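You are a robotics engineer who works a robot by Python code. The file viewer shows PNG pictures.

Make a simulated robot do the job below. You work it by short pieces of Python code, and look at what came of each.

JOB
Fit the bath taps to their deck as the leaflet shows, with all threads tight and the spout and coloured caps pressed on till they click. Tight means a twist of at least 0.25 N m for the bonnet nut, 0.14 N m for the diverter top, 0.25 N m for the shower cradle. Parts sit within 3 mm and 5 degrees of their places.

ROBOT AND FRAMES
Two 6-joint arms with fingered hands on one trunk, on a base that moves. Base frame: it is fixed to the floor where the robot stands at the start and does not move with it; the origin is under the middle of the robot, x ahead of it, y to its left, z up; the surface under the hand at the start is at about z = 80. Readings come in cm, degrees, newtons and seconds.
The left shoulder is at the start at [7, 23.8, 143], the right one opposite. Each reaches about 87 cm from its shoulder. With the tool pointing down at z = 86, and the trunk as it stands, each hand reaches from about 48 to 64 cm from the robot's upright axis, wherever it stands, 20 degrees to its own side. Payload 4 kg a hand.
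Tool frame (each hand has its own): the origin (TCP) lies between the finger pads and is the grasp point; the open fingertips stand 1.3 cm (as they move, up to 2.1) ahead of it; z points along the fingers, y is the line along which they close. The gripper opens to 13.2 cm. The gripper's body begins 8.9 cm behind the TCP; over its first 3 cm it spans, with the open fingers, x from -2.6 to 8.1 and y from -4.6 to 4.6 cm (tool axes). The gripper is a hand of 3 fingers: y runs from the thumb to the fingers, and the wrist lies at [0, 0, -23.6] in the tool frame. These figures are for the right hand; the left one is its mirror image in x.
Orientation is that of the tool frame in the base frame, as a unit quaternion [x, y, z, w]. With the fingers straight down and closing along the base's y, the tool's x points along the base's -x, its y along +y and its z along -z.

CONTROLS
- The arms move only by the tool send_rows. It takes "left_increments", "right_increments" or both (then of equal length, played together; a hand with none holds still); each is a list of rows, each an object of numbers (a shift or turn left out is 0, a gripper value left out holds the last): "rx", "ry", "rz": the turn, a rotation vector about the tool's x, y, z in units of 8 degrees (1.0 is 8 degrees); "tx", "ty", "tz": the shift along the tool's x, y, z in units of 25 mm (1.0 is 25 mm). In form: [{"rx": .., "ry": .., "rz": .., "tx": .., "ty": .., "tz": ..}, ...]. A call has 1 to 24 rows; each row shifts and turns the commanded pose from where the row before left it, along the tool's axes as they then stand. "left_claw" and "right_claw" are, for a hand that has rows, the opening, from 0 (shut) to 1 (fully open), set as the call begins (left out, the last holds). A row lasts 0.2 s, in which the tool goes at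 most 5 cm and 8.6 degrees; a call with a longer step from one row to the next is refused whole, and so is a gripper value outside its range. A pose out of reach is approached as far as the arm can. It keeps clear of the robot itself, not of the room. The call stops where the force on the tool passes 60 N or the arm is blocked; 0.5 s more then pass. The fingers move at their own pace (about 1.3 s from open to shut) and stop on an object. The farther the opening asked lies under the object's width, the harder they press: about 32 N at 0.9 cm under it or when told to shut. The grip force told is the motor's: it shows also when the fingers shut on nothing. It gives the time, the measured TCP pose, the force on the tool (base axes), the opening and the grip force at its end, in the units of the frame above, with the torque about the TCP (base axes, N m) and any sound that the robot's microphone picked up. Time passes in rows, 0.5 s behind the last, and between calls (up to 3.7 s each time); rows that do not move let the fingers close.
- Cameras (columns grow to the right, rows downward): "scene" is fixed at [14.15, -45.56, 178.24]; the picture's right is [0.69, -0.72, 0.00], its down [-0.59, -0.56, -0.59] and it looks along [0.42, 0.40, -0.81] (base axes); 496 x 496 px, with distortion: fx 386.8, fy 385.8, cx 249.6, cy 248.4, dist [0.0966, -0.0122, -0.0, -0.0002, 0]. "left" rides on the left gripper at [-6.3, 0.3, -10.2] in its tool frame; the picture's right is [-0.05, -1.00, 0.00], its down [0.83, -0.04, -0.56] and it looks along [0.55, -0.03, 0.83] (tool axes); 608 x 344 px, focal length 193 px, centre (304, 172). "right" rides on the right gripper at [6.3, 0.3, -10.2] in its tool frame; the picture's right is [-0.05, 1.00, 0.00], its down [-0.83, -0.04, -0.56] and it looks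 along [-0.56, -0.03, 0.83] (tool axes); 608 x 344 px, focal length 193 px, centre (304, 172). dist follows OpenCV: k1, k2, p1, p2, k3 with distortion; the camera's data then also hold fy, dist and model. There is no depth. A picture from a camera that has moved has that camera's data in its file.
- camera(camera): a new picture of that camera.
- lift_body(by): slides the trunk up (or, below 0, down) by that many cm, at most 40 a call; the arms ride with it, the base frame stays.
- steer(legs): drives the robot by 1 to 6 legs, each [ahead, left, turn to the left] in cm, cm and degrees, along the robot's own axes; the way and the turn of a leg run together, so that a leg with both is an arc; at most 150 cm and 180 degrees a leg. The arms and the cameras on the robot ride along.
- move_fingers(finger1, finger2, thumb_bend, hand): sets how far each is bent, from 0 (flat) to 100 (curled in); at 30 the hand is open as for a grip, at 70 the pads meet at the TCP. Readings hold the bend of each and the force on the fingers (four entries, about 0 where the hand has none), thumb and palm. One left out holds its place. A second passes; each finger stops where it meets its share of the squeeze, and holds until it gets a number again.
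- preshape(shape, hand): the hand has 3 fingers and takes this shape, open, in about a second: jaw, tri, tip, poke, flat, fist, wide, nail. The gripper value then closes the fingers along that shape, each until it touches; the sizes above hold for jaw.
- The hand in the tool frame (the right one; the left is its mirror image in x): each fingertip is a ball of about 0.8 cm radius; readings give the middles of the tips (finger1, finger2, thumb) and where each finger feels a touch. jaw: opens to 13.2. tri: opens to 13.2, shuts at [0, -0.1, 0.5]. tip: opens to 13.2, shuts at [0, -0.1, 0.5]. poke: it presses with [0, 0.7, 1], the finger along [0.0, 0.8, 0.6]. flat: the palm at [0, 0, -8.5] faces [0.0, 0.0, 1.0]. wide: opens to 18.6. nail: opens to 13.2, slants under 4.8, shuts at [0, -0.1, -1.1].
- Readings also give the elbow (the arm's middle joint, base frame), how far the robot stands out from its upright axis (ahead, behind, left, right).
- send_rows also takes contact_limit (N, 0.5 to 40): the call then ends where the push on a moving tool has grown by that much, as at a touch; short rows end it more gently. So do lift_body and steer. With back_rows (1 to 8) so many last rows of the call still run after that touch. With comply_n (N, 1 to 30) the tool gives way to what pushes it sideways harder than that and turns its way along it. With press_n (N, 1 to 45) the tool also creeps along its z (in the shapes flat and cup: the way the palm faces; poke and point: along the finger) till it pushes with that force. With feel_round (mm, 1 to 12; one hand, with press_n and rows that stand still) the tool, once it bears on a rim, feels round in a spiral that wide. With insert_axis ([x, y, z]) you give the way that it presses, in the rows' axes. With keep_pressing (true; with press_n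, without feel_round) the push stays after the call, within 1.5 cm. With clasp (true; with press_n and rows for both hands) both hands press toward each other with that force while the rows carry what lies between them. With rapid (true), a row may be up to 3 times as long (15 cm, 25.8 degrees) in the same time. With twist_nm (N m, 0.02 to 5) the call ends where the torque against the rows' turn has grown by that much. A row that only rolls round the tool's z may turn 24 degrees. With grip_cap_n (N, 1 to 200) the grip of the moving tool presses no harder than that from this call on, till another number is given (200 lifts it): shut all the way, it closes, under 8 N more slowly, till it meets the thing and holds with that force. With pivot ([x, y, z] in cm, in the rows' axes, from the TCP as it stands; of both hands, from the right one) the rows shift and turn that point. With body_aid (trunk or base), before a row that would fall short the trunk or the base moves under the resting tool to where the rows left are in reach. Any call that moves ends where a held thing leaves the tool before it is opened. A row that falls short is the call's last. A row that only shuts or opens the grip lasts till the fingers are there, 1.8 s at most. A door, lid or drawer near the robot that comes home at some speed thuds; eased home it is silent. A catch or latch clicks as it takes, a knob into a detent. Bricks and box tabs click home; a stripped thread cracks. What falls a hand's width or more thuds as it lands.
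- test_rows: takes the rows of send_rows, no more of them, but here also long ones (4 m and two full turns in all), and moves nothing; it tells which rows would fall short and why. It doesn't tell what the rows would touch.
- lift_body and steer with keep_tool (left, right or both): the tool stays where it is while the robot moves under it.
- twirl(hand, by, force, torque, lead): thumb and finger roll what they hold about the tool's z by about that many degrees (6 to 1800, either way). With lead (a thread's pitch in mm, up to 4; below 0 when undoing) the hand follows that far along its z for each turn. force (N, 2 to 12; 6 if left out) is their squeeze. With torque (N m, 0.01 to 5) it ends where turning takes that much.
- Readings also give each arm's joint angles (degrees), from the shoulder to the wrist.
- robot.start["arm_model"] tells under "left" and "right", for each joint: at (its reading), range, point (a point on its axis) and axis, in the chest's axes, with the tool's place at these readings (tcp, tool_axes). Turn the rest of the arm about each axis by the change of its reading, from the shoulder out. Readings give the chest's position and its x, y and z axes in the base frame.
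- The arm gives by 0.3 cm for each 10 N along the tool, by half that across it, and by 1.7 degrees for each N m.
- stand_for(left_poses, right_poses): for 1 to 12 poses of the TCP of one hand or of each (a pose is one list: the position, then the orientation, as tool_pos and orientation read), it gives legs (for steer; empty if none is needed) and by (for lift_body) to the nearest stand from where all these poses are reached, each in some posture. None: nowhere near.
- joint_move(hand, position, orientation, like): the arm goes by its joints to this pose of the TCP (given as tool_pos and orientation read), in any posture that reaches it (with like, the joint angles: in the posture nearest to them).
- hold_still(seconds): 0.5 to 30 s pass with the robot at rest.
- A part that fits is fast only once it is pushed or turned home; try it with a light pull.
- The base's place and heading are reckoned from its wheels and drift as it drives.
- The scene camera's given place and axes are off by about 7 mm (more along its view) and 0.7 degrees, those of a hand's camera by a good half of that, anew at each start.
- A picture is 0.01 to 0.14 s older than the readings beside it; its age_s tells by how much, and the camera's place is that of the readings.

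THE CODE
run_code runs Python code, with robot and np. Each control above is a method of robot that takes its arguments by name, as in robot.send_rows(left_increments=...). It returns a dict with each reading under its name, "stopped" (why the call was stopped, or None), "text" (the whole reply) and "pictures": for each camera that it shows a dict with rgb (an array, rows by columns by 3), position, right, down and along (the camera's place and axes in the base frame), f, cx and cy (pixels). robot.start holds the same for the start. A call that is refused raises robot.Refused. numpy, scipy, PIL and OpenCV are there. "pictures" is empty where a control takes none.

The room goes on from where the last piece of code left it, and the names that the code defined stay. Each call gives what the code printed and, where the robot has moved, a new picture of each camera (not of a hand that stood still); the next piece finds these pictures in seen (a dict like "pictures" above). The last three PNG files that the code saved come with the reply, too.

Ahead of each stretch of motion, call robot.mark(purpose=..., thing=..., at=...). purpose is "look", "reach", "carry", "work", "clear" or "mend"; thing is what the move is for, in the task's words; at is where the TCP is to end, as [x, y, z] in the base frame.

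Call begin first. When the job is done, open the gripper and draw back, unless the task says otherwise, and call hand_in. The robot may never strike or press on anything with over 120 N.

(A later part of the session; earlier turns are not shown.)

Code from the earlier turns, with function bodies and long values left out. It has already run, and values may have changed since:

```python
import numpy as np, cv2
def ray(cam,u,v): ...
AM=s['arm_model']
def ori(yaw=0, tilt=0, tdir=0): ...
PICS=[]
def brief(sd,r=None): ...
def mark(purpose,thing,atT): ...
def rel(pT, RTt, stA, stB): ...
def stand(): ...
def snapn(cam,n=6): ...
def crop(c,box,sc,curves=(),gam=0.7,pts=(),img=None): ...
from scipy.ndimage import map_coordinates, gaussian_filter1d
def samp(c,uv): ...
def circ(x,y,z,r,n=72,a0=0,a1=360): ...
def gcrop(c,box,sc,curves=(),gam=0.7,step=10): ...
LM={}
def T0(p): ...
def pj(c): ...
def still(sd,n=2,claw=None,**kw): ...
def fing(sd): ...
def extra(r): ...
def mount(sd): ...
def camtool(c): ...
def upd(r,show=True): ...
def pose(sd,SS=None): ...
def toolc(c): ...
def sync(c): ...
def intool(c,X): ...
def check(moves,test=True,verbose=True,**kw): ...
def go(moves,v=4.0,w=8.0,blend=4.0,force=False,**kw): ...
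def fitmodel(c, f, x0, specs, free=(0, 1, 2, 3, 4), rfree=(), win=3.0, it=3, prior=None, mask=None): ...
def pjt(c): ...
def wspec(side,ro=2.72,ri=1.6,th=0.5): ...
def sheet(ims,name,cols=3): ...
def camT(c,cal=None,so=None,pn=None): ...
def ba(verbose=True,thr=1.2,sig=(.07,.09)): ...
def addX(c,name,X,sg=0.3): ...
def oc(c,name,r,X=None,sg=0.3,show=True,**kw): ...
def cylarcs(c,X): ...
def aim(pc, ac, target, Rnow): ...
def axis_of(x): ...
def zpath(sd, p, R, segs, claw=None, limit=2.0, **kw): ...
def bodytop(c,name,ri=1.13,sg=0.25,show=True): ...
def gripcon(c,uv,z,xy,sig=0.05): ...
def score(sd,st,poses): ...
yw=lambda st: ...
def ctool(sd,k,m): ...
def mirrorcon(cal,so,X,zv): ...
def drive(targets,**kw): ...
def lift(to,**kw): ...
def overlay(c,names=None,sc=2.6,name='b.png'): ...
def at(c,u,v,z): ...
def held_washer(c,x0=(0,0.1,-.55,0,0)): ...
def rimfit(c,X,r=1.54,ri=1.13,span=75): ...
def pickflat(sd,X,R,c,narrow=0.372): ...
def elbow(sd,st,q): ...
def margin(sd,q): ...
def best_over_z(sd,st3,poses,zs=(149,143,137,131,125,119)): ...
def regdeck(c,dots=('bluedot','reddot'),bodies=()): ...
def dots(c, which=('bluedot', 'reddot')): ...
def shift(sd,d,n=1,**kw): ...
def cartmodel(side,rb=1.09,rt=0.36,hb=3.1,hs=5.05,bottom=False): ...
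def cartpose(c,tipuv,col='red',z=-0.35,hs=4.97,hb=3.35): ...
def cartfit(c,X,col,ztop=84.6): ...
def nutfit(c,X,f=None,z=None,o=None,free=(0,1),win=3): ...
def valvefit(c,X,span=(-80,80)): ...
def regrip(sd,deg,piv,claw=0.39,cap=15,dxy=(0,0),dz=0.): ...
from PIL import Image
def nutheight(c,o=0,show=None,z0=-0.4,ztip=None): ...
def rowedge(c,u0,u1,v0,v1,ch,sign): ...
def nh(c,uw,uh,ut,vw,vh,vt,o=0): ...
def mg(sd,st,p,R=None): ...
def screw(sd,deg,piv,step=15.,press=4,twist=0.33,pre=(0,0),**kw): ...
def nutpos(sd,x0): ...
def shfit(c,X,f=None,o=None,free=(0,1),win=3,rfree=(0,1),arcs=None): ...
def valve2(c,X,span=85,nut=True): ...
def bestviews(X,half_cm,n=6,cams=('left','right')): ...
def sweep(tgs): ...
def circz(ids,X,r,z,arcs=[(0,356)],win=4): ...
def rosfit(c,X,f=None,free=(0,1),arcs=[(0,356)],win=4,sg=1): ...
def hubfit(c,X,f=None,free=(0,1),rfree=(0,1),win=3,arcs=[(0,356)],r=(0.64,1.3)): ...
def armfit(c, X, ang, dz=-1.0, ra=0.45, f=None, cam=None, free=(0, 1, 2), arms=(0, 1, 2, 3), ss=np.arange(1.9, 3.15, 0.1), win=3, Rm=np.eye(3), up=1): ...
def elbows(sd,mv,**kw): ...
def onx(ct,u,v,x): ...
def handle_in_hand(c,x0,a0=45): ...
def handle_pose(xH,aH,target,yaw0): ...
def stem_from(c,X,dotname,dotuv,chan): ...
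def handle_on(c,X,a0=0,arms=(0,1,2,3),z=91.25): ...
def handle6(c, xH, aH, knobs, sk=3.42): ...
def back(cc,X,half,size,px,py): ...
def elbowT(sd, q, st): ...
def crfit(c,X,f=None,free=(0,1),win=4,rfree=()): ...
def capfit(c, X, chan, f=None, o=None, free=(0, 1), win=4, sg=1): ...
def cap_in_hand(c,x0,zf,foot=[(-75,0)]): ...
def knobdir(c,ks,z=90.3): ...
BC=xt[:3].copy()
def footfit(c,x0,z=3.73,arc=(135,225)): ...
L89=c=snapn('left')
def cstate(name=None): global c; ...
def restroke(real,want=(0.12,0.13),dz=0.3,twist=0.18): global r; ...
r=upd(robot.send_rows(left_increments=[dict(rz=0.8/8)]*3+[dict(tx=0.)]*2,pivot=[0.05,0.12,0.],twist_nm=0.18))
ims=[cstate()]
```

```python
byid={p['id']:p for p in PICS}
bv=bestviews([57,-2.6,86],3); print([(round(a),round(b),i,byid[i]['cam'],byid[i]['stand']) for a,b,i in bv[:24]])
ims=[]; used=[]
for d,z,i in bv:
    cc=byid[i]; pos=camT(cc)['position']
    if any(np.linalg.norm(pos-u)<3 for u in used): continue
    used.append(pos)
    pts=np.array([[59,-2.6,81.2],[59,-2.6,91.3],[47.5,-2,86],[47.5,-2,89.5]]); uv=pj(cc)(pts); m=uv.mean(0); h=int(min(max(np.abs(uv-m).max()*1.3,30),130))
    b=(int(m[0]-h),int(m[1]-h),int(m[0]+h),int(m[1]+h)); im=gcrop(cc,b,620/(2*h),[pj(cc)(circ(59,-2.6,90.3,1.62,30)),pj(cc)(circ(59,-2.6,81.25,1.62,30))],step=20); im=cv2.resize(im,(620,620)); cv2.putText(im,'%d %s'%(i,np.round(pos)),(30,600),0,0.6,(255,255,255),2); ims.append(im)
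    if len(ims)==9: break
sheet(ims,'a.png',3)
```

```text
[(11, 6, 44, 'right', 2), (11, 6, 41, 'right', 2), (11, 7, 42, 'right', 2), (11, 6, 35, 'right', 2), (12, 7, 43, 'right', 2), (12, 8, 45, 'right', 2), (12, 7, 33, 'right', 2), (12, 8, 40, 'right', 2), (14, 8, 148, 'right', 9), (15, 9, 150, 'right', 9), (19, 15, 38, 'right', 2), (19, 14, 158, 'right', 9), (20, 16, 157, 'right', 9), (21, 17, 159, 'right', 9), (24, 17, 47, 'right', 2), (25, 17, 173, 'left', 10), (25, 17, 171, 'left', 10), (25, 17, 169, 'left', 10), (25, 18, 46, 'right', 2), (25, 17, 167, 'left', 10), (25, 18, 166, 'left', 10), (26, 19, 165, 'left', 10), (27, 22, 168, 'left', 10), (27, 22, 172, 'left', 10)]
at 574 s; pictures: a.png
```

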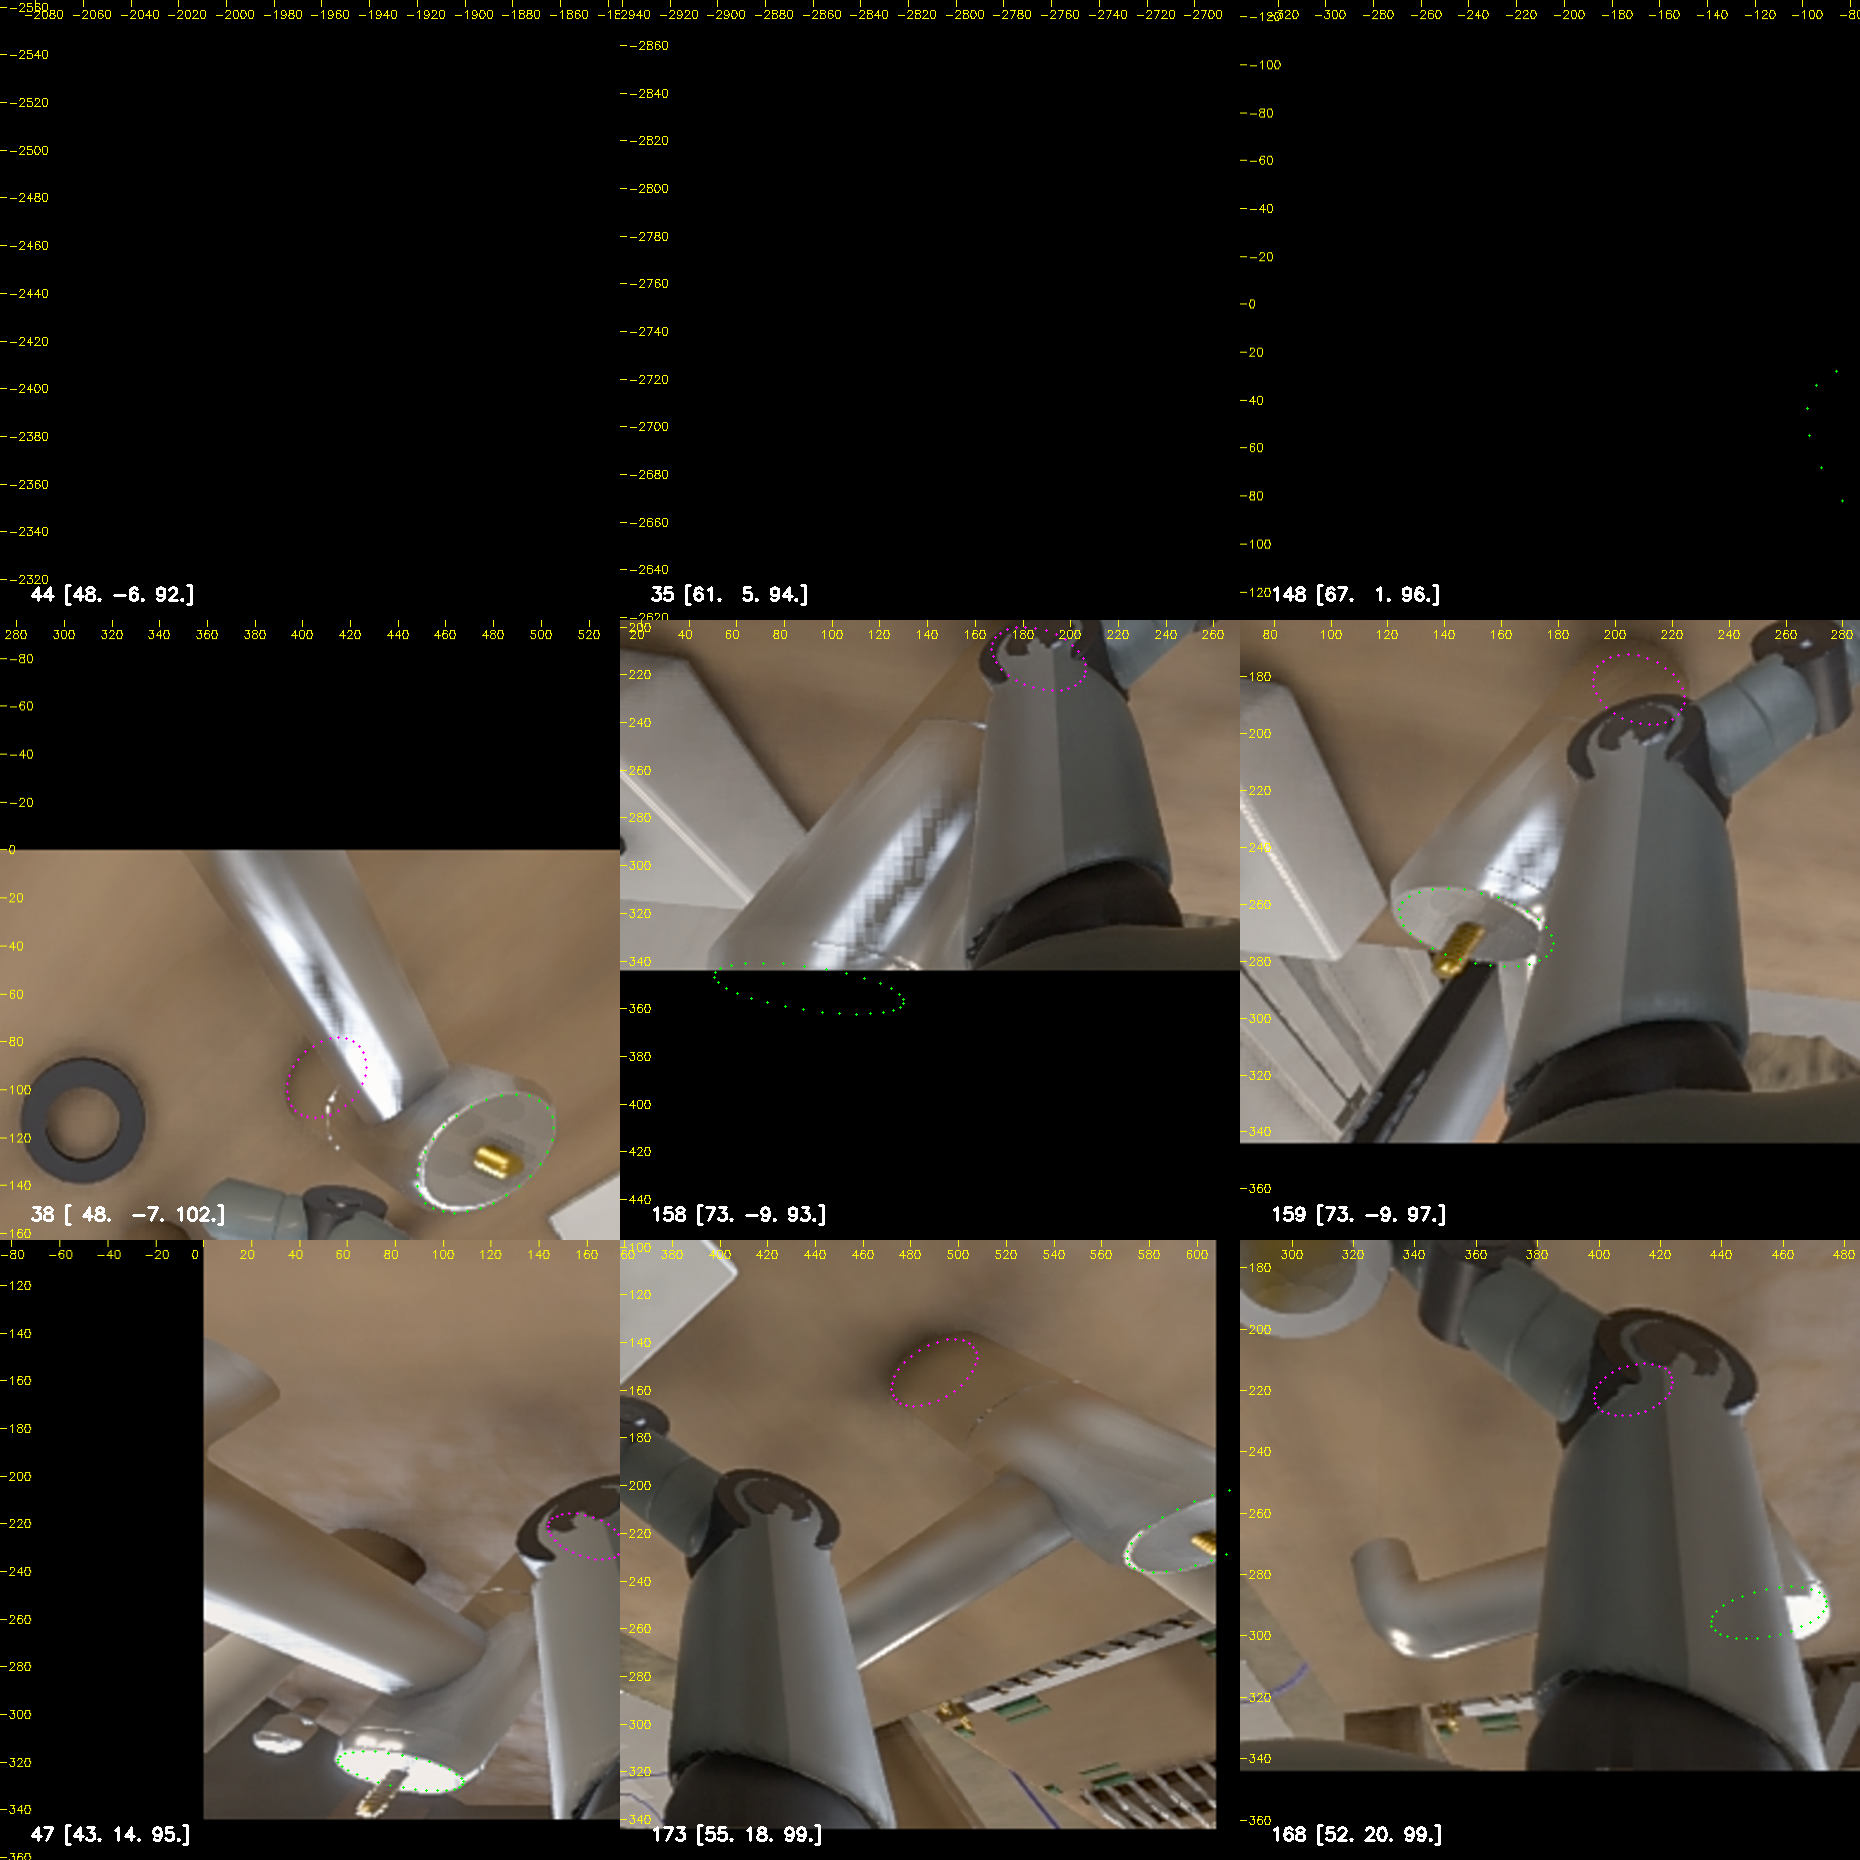

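```python
def spoutcurves(X=(59,-2.6,81.25),ang=177.,rb=1.85,za=6.6,La=11.0,ra=1.1,zo=4.6):
    X=np.array(X,float); d=np.array([np.cos(np.radians(ang)),np.sin(np.radians(ang)),0]); n=np.array([-d[1],d[0],0])
    cs=[circ(X[0],X[1],X[2],rb,40),circ(X[0],X[1],X[2]+8.3,rb,40),circ(X[0],X[1],X[2]+9.05,1.62,40)]
    t=np.radians(np.arange(0,360,15.))
    rings=[X+d*s_+[0,0,za]+ra*(np.cos(t)[:,None]*n+np.sin(t)[:,None]*np.array([0,0,1.])) for s_ in (3,6,9)]
    cs.append(np.vstack(rings)); e=X+d*La; cs.append(circ(e[0],e[1],X[2]+zo,ra,24))
    return cs
ims=[]
for i in (35,148,150,38,165,47):
    cc=byid[i]; f=pj(cc); ct=camT(cc)
    cur=[f(k[((k-ct['position'])@ct['along'])>0.5]) if (((k-ct['position'])@ct['along'])>0.5).any() else np.zeros((0,2)) for k in spoutcurves()]
    im=crop(cc,(0,0,608,344),1.55,cur); cv2.putText(im,str(i),(10,30),0,0.8,(255,255,255),2); ims.append(im)
sheet(ims,'a.png',2)
```

```text
at 574 s; pictures: a.png
```

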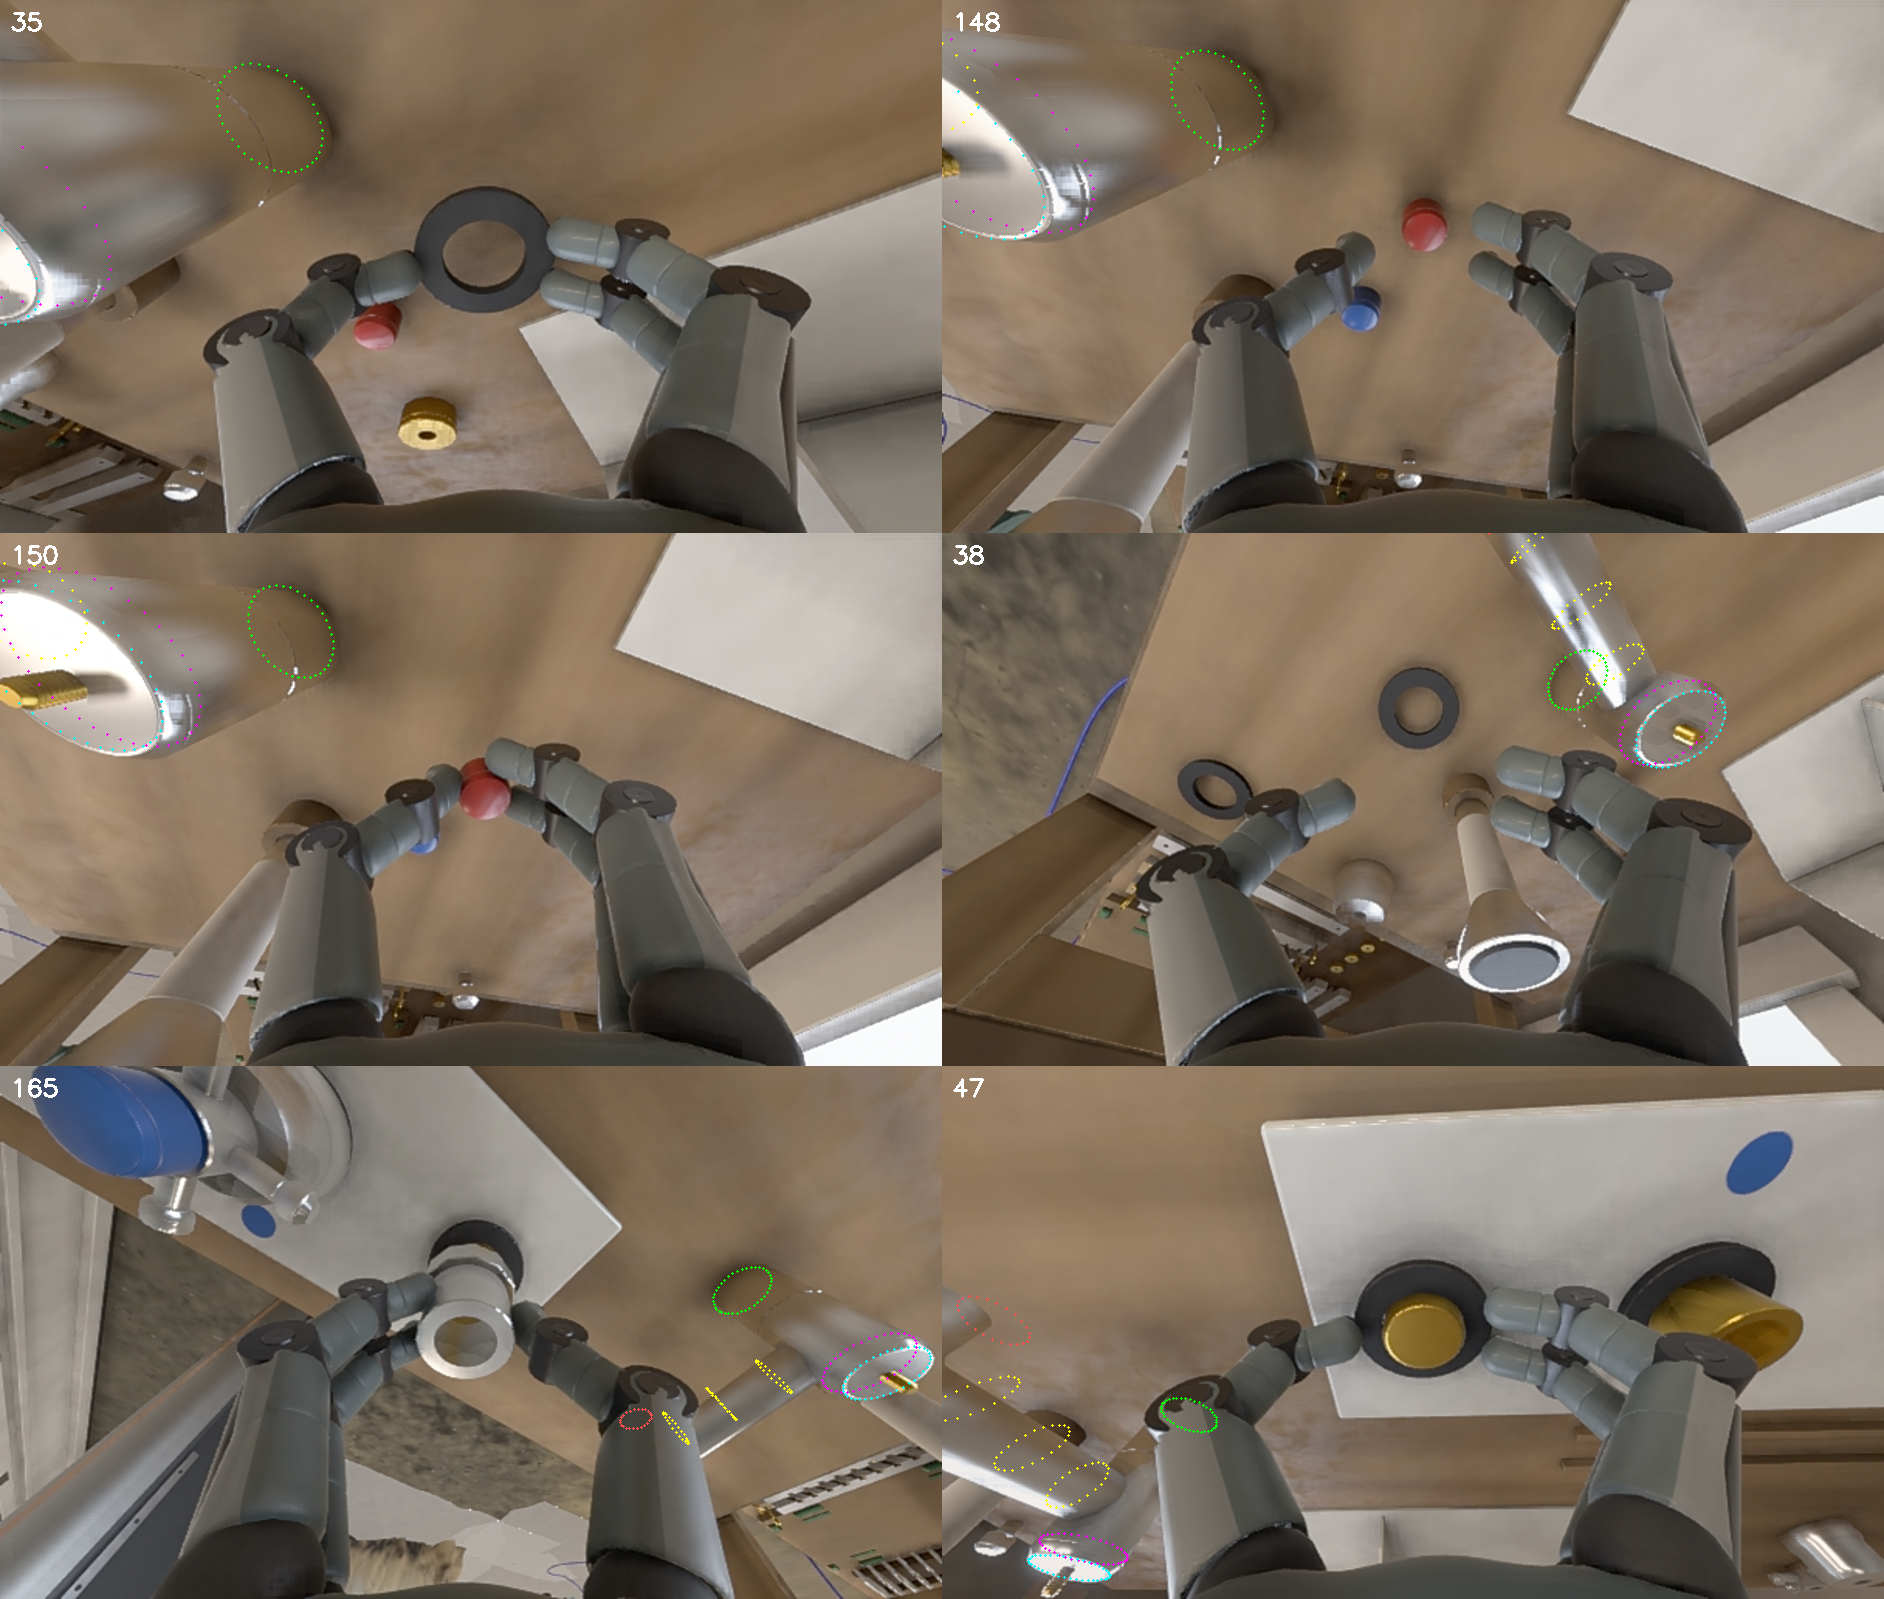

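```python
st=stand()
for h in (-36,-40,-43,-46,-50):
    print(h,[ (round(float(m)),q.round(0)) for m,q in [mg('left',(st[0],st[1],h,149),[59,-2.6,z],ori(-3)) for z in (89.1,99.5)]])
for l0 in (19.6,14,10):
  for h in (-12,-8,-4,0,5,10):
    print(l0,h,[ (round(float(m)),q.round(0)) for m,q in [mg('left',(st[0],l0,h,149),[49.48,37.44,z],ori(0)) for z in (93.7,99)]])
# earlier stands
seen_=[]
for p_ in PICS:
    if p_['stand'] not in seen_:
        seen_.append(p_['stand']); x,y,h=p_['S']['robot x, y, heading']; print(p_['stand'],T0([x,y,0]).round(1),round(h+17.7,1),p_['S']['chest position'][2])
```

```text
-36 [(0, array([ 37.,  -9.,   0.,  34.,  -8., -71., 131.])), (-3, array([ 30., -12.,   0.,  64., -10., -95., 128.]))]
-40 [(3, array([ 31.,  -6.,   0.,  44.,  -5., -76., 131.])), (2, array([ 27.,  -7.,   0.,  70.,  -6., -97., 130.]))]
-43 [(6, array([ 28.,  -3.,   0.,  50.,  -3., -78., 132.])), (5, array([ 25.,  -4.,   0.,  74.,  -3., -99., 131.]))]
-46 [(9, array([ 25.,  -0.,   0.,  55.,  -0., -80., 133.])), (9, array([  23.,   -0.,    0.,   77.,   -0., -100.,  133.]))]
-50 [(13, array([ 21.,   4.,   0.,  61.,   4., -82., 135.])), (14, array([  19.,    5.,    0.,   82.,    5., -101.,  136.]))]
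19.6 -12 [(15, array([ -3.,   6.,   0.,  99.,   6., -96., 103.])), (10, array([  -2.,    7.,    0.,  107.,    7., -105.,  104.]))]
19.6 -8 [(9, array([  0.,   0.,   0.,  95.,   0., -96.,  98.])), (9, array([   1.,    0.,    0.,  104.,    0., -106.,   98.]))]
19.6 -4 [(4, array([  3.,  -5.,   0.,  92.,  -5., -95.,  94.])), (3, array([   4.,   -6.,    0.,  101.,   -6., -105.,   93.]))]
19.6 0 [(-1, array([  6., -10.,   0.,  88., -10., -94.,  90.])), (-2, array([   6.,  -11.,    0.,   97.,  -11., -103.,   89.]))]
19.6 5 [(-6, array([  9., -15.,   0.,  83., -15., -92.,  87.])), (-8, array([   9.,  -17.,    0.,   92.,  -17., -101.,   84.]))]
19.6 10 [(-11, array([ 11., -20.,   0.,  78., -19., -90.,  84.])), (-14, array([ 11., -23.,   0.,  87., -22., -99.,  81.]))]
14 -12 [(21, array([ -5.,  16.,   0.,  99.,  16., -94., 105.])), (13, array([  -5.,   20.,    0.,  108.,   20., -102.,  108.]))]
14 -8 [(19, array([ -1.,  10.,   0.,  96.,  10., -95.,  99.])), (11, array([  -0.,   12.,    0.,  105.,   13., -104.,  101.]))]
14 -4 [(14, array([  3.,   5.,   0.,  93.,   5., -96.,  94.])), (10, array([   3.,    5.,    0.,  102.,    6., -105.,   95.]))]
14 0 [(8, array([  6.,  -1.,   0.,  89.,  -1., -95.,  90.])), (8, array([   6.,   -1.,    0.,   98.,   -1., -105.,   90.]))]
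14 5 [(2, array([  9.,  -7.,   0.,  85.,  -7., -94.,  86.])), (1, array([  10.,   -8.,    0.,   94.,   -8., -103.,   85.]))]
14 10 [(-3, array([ 12., -12.,   0.,  79., -12., -92.,  82.])), (-5, array([  13.,  -14.,    0.,   88.,  -14., -101.,   80.]))]
10 -12 [(24, array([ -7.,  24.,   0.,  98.,  24., -91., 105.])), (17, array([ -7.,  29.,   0., 107.,  29., -98., 110.]))]
10 -8 [(22, array([ -2.,  17.,   0.,  95.,  17., -93., 100.])), (13, array([  -2.,   21.,    0.,  104.,   21., -102.,  103.]))]
10 -4 [(20, array([  2.,  11.,   0.,  92.,  11., -95.,  94.])), (11, array([   3.,   13.,    0.,  101.,   14., -104.,   97.]))]
10 0 [(15, array([  6.,   6.,   0.,  89.,   6., -95.,  90.])), (11, array([   6.,    7.,    0.,   98.,    7., -104.,   91.]))]
10 5 [(8, array([ 10.,  -1.,   0.,  84.,  -1., -94.,  85.])), (8, array([  10.,   -1.,    0.,   93.,   -1., -104.,   85.]))]
10 10 [(3, array([ 13.,  -6.,   0.,  79.,  -6., -93.,  81.])), (2, array([  14.,   -7.,    0.,   88.,   -7., -102.,   80.]))]
0 [-0.  -0.1  0. ] 17.9 142.95
1 [ 6.3 26.   0. ] -23.3 142.92
2 [ 4.3 25.9  0. ] 30.9 148.95
3 [ 4.8 31.3  0. ] 38.6 148.92
4 [ 4.3 37.7  0. ] -40.5 148.91
5 [ 3.3 19.7  0. ] 35.3 148.9
6 [ 4.  19.8  0. ] 20.0 146.09
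7 [ 3.9 20.1  0. ] 35.8 146.11
8 [ 4.5 49.   0. ] -51.8 148.71
9 [ 4. 27.  0.] 50.7 145.3
10 [ 4.1 20.   0. ] -36.1 148.91
at 574 s; pictures: none, as the robot has not moved
```

```python
st=stand(); stB=(st[0],st[1],-44.,st[3])
SPT=np.array([59.0,-2.6,94.6]); pA,RA=rel(SPT,ori(-3),st,stB); print(pA)
p,R=pose('left')
mark('clear','shower cradle',p+[0,0,4])
r=still('left',1,claw=0.42,grip_cap_n=200)
mv={'left':[(p+[0,0,4.5],R),(pA,RA)]}
print(check(mv,v=3.5,w=8,blend=3))
mark('reach','spout',SPT)
r=go(mv,v=3.5,w=8,blend=3)
brief('left')
L91=snapn('left',3)
sweep([stB[:3]])
```

```text
[61.53  5.11 94.6 ]
t=575.0 left T [49.28 14.34 88.65] yaw -109.7 tilt 0.6 F [-0.48 -0.47  0.1 ] M [-0.01 -0.01 -0.02] w 5.44 g 0.1 q [-3.8, -2.8, 0.0, 91.1, -3.1, -86.9, 16.4] stop: None
left 17 rows, ik 0.02 dq 8 end [ 25.  -2.   0.  65.  -2. -90. 132.] min [ -4.  -3.   0.  65.  -4. -95.  16.] max [ 25.  -2.   0.  97.  -2. -87. 132.] elbow l 24.0 33.0 z 117.0
True
t=578.8 left T [61.59  5.03 94.62] yaw 5.0 tilt 0.3 F [0.16 0.16 0.3 ] M [ 0.02 -0.02  0.  ] w 5.46 g 0.1 q [24.4, -2.0, 0.0, 66.2, -1.6, -90.4, 131.9] stop: None
t=578.8 left T [61.59  5.03 94.62] yaw 5.0 tilt 0.3 F [0.16 0.16 0.3 ] M [ 0.02 -0.02  0.  ] w 5.46 g 0.1 q [24.4, -2.0, 0.0, 66.2, -1.6, -90.4, 131.9] stop: None
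Lel loc [ 23.  23. 121.] f 36.2 36.5 l 20.0 24.4 end [ 36.5  20.  121.2]
Rel loc [ -3. -43. 125.] f -27.5 -23.2 l -13.2 -9.2 end [-27.5  -9.2 125.2]
L loc [55. 22. 95.] f 59.0 61.6 l -2.7 4.9 end [59.  -2.7 94.6]
R loc [ 28. -35.  96.] f -0.3 5.8 l -25.3 -25.1 end [ -0.3 -25.1  96.4]
base loc [0. 0. 0.] f 4.5 4.5 l 19.6 19.6 end [ 4.5 19.6  0. ]
at 579 s; pictures: scene, left
```

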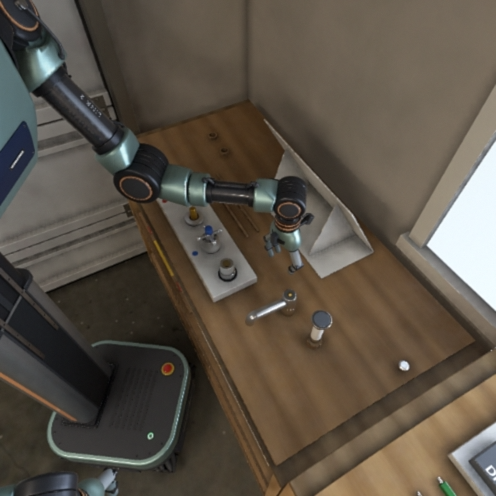

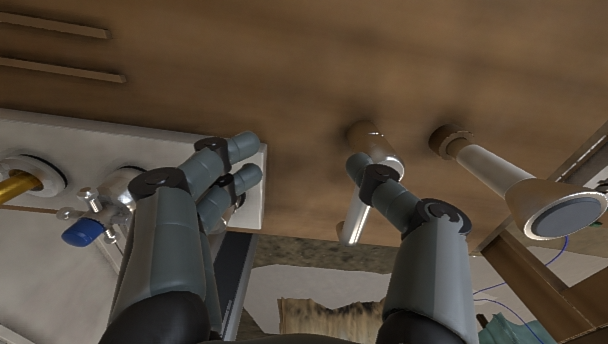

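```python
r=drive([stB[:3]]); brief('left',r)
L92=c=snapn('left')
im=crop(c,(0,0,608,344),3,[pj(c)(k) for k in spoutcurves()]); Image.fromarray(im).save('a.png')
```

```text
stand [  4.01  19.26 -44.26 148.97] stop: None
t=579.7 left T [58.68 -2.92 94.72] yaw -3.2 tilt 0.1 F [ 0.25 -0.13  0.2 ] M [-0.02 -0.04  0.03] w 5.46 g 0.1 q [24.4, -2.1, 0.0, 66.2, -1.7, -90.4, 131.8] stop: None
at 580 s; pictures: scene, right, left, a.png
```

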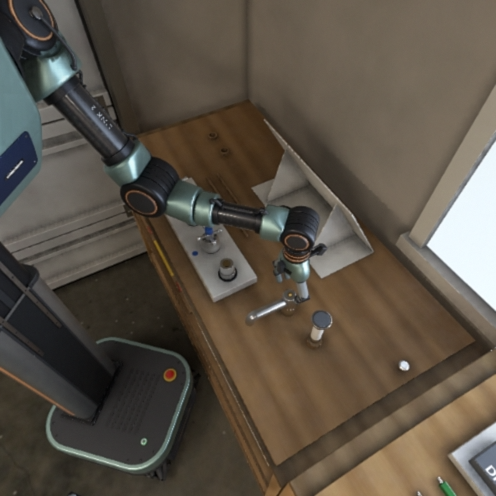

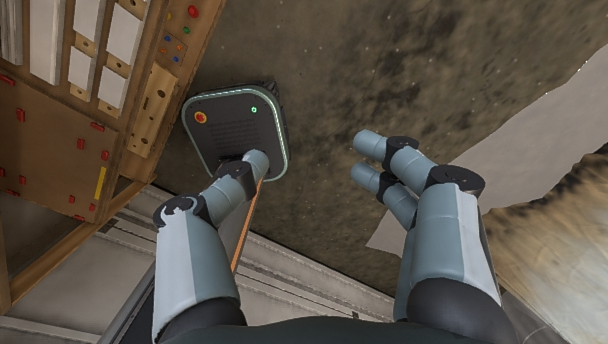

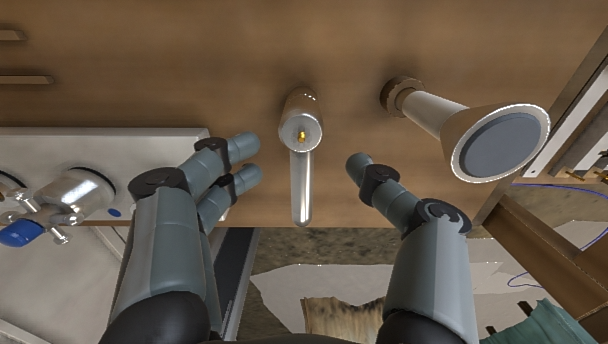

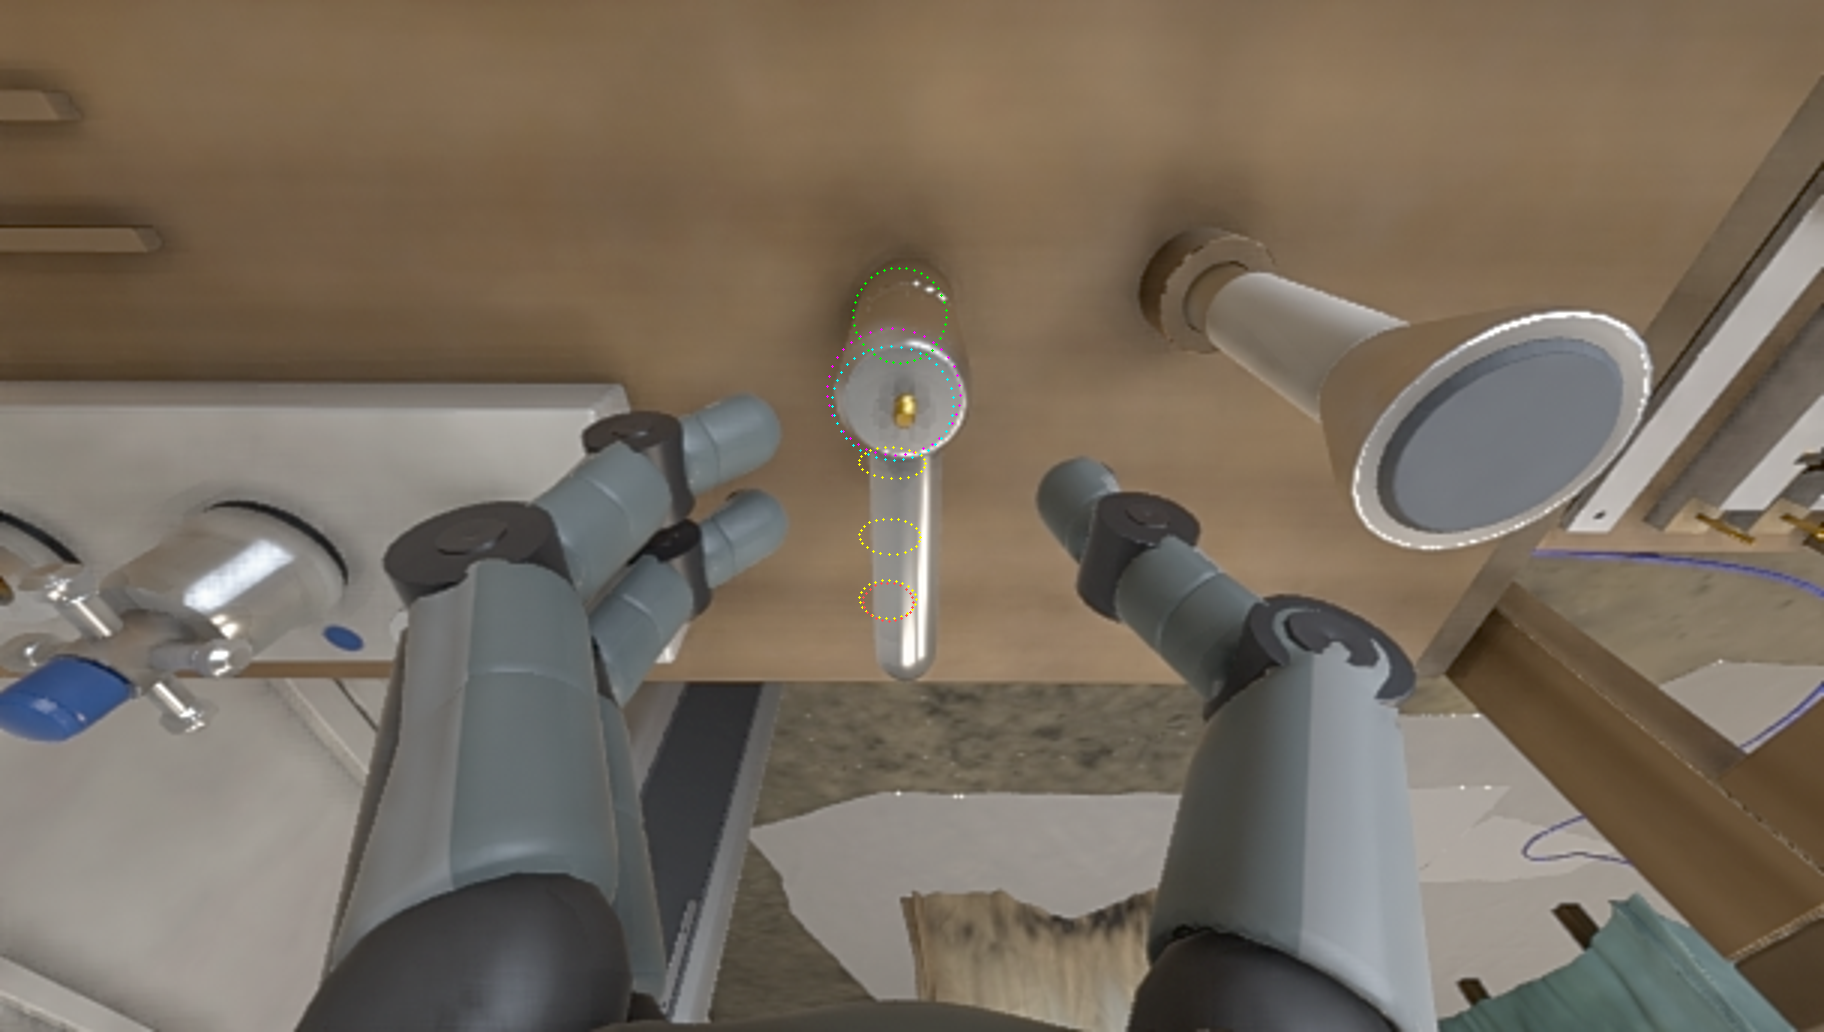

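```python
def armline(c,f,onplane_fn,X,ang,za,ss=(3.5,4.5,5.5,6.5,7.5,8.5,9.5,10.3),ra=1.1,win=5):
    # centre of the arm's outline at distances ss from the axis; the frame is that of f
    d=np.array([np.cos(np.radians(ang)),np.sin(np.radians(ang)),0]); n=np.array([-d[1],d[0],0]); out=[]
    for s_ in ss:
        P0=np.array([X[0],X[1],za])+d*s_; ts=np.linspace(-2,2,201); uv=f(P0+ts[:,None]*n); I=samp(c,uv[None])[0]
        G=np.linalg.norm(gaussian_filter1d(I,2.5,axis=0,order=1,mode='nearest'),axis=1)
        # colour edge: wood is browner than chrome
        br=(I[:,0]-I[:,2])/(I.sum(1)+10); Gb=gaussian_filter1d(br,2.5,order=1,mode='nearest')
        a=ts[np.argmin(np.where(ts<0,Gb,0))]; b=ts[np.argmax(np.where(ts>0,Gb,0))]
        out.append((s_,(a+b)/2,(b-a)/2))
    return np.array(out)
c=L92
xt,rs,e,cvt=fitmodel(c,pj(c),[59.1,-2.75,90.3,0,0],[(1.62,0,[(0,356)],0)],free=(0,1),rfree=(0,),win=2.5); print('top',xt[:3],rs,e,intool(c,xt[:3]))
xb,rs,e,cvb=fitmodel(c,pj(c),[xt[0],xt[1],81.25,0,0],[(1.9,0,[(-80,80)],0)],free=(0,1),win=2.5); print('foot',xb[:3],rs,e,intool(c,xb[:3]))
A=armline(c,pj(c),None,xt,179.,87.85); print(A.round(2)); k=np.polyfit(A[:,0],A[:,1],1); print('arm',179+np.degrees(k[0]),k[1], 'through axis',179+np.degrees((A[:,0]*A[:,1]).sum()/(A[:,0]**2).sum()))
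Image.fromarray(gcrop(c,(265,75,340,235),9,[cvt[0],cvb[0]]+[pj(c)(k_) for k_ in spoutcurves((xt[0],xt[1],81.25),179.5)[3:]])).save('a.png')
```

```text
top [59.11 -2.93 90.3 ] [1.63] 0.11070015679144077 [-0.46  0.19  4.38]
foot [59.08 -2.87 81.25] [1.9] 0.25696276454613165 [-0.42  0.27 13.43]
[[ 3.5   0.01  1.23]
 [ 4.5   0.02  1.26]
 [ 5.5   0.03  1.27]
 [ 6.5   0.03  1.25]
 [ 7.5   0.03  1.25]
 [ 8.5   0.04  1.28]
 [ 9.5   0.05  1.31]
 [10.3   0.06  1.32]]
arm 179.36625024556474 -0.01083610188261323 through axis 179.28565246486258
at 580 s; pictures: a.png
```

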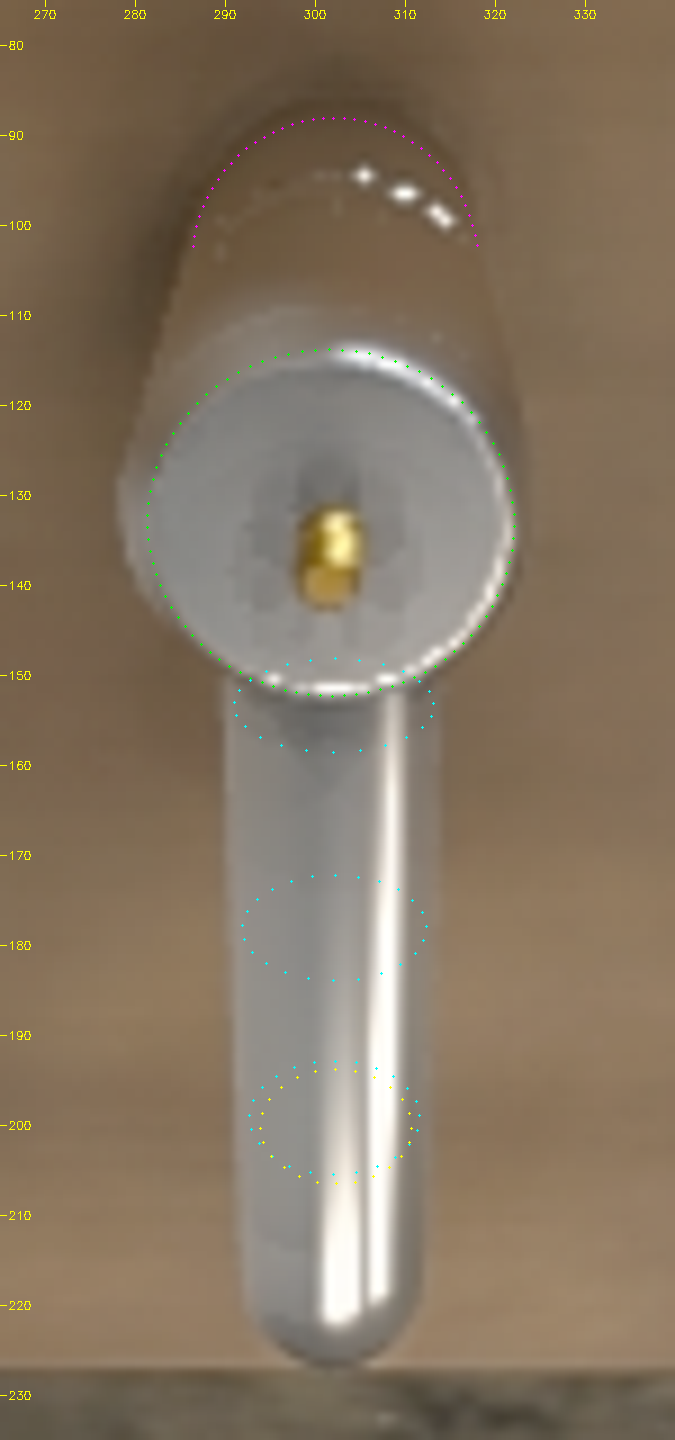

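```python
ct=camtool(c)
def onxpl(u,v,x0):
    d=ray(ct,u,v); t=(x0-ct['position'][0])/d[0]; return ct['position']+t*d
for nm,(u,v) in dict(kn_out=(471,222),kn_c=(444,213),prox=(478,330),mid=(400,175)).items(): print(nm,onxpl(u,v,-1.2).round(2),onxpl(u,v,-0.5).round(2))
xs,rs,e,cvs=fitmodel(c,pj(c),[60.4,-13.8,95,0,0],[(2.45,0,[(0,356)],0)],free=(0,1,2),win=6); print('shower rim',xs,rs,e)
xc,rs,e,cvc=fitmodel(c,pj(c),[60.4,-13.8,82.8,0,0],[(2.0,0,[(-60,150)],0)],free=(0,1),rfree=(0,),win=4); print('cup',xc,rs,e)
Image.fromarray(gcrop(c,(370,60,570,200),8,[cvs[0],cvc[0]])).save('a.png')
```

```text
kn_out [-1.2  -6.32 -5.13] [-0.5  -7.2  -4.45]
kn_c [-1.2  -5.54 -4.71] [-0.5  -6.31 -3.97]
prox [-1.2  -4.02 -8.49] [-0.5  -4.59 -8.26]
mid [-1.2  -4.86 -2.1 ] [-0.5  -5.54 -1.02]
shower rim [ 60.15 -14.1   95.     0.     0.  ] [2.45] 0.16789494366735014
cup [ 60.09 -14.26  82.8    0.     0.  ] [2.05] 0.23223999017143115
at 580 s; pictures: a.png
```

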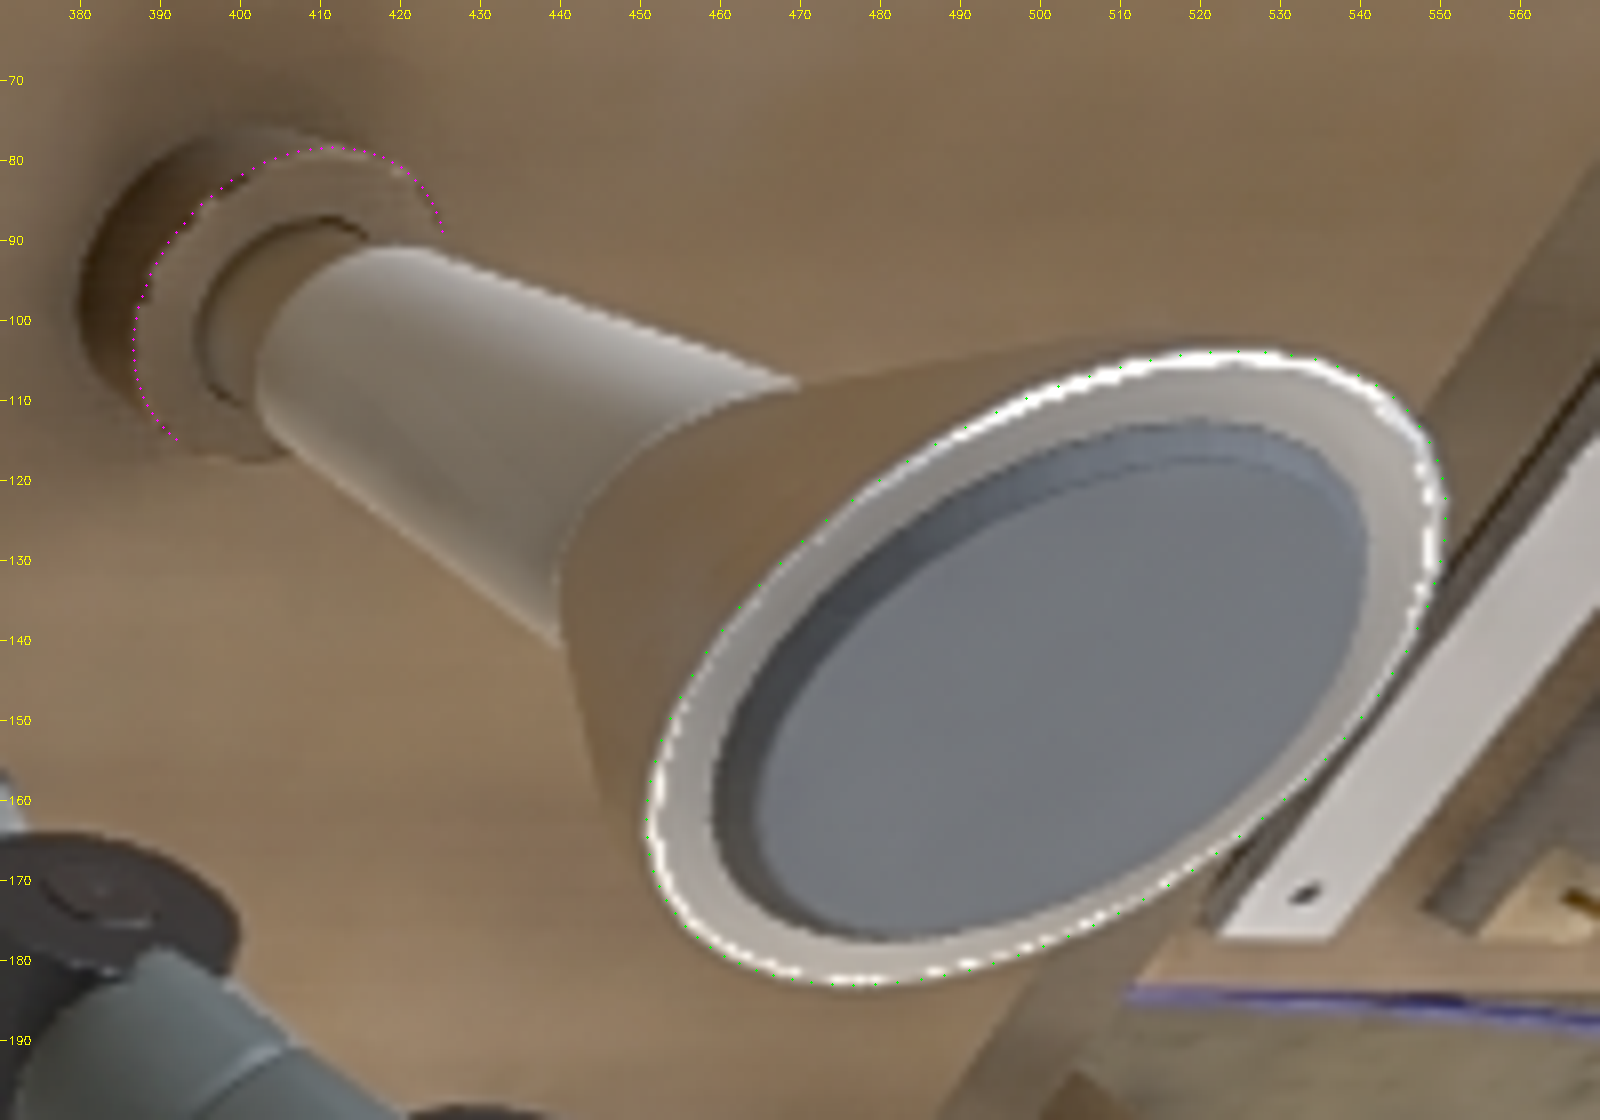

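```python
sync(c); Rg=ori(-0.7); tg=np.array([59.10,-2.91,89.1])-Rg@np.array([0.08,0.12,0])
mark('reach','spout',tg)
r=zpath('left',tg,Rg,[(2.6,1.2),(0,0.5)],limit=3.0)
L93=c=snapn('left')
xt,rs,e,cvt=fitmodel(c,pjt(c),[0.1,0.12,-1.2,0,0],[(1.63,0,[(0,356)],0)],free=(0,1,2),win=5); print('top in tool',xt[:3],e,'z',toolc(c)[0][2]-xt[2])
Image.fromarray(crop(c,(150,60,460,344),5,[cvt[0]])).save('a.png'); fing('left')
```

```text
t=582.5 left T [59.11 -2.8  89.12] yaw -0.7 tilt 0.0 F [ 0.35  0.53 -0.7 ] M [ 0.   -0.01  0.  ] w 5.46 g 0.1 q [27.5, -1.6, 0.0, 51.2, -1.5, -78.5, 134.6] stop: None
  above ref: 0.02 9 rows
top in tool [ 0.37 -0.07 -0.93] 0.1959701989319937 z 89.97693928386836
  tips [[-1.19, 3.6, 0.51], [1.15, 3.6, 0.6], [0.04, -3.63, 0.35]] ff [0.0, 0.1, 0.1, 0.0, 0.0, 0.0] bend [53.0, 53.0, 54.0]
at 583 s; pictures: scene, left, a.png
```

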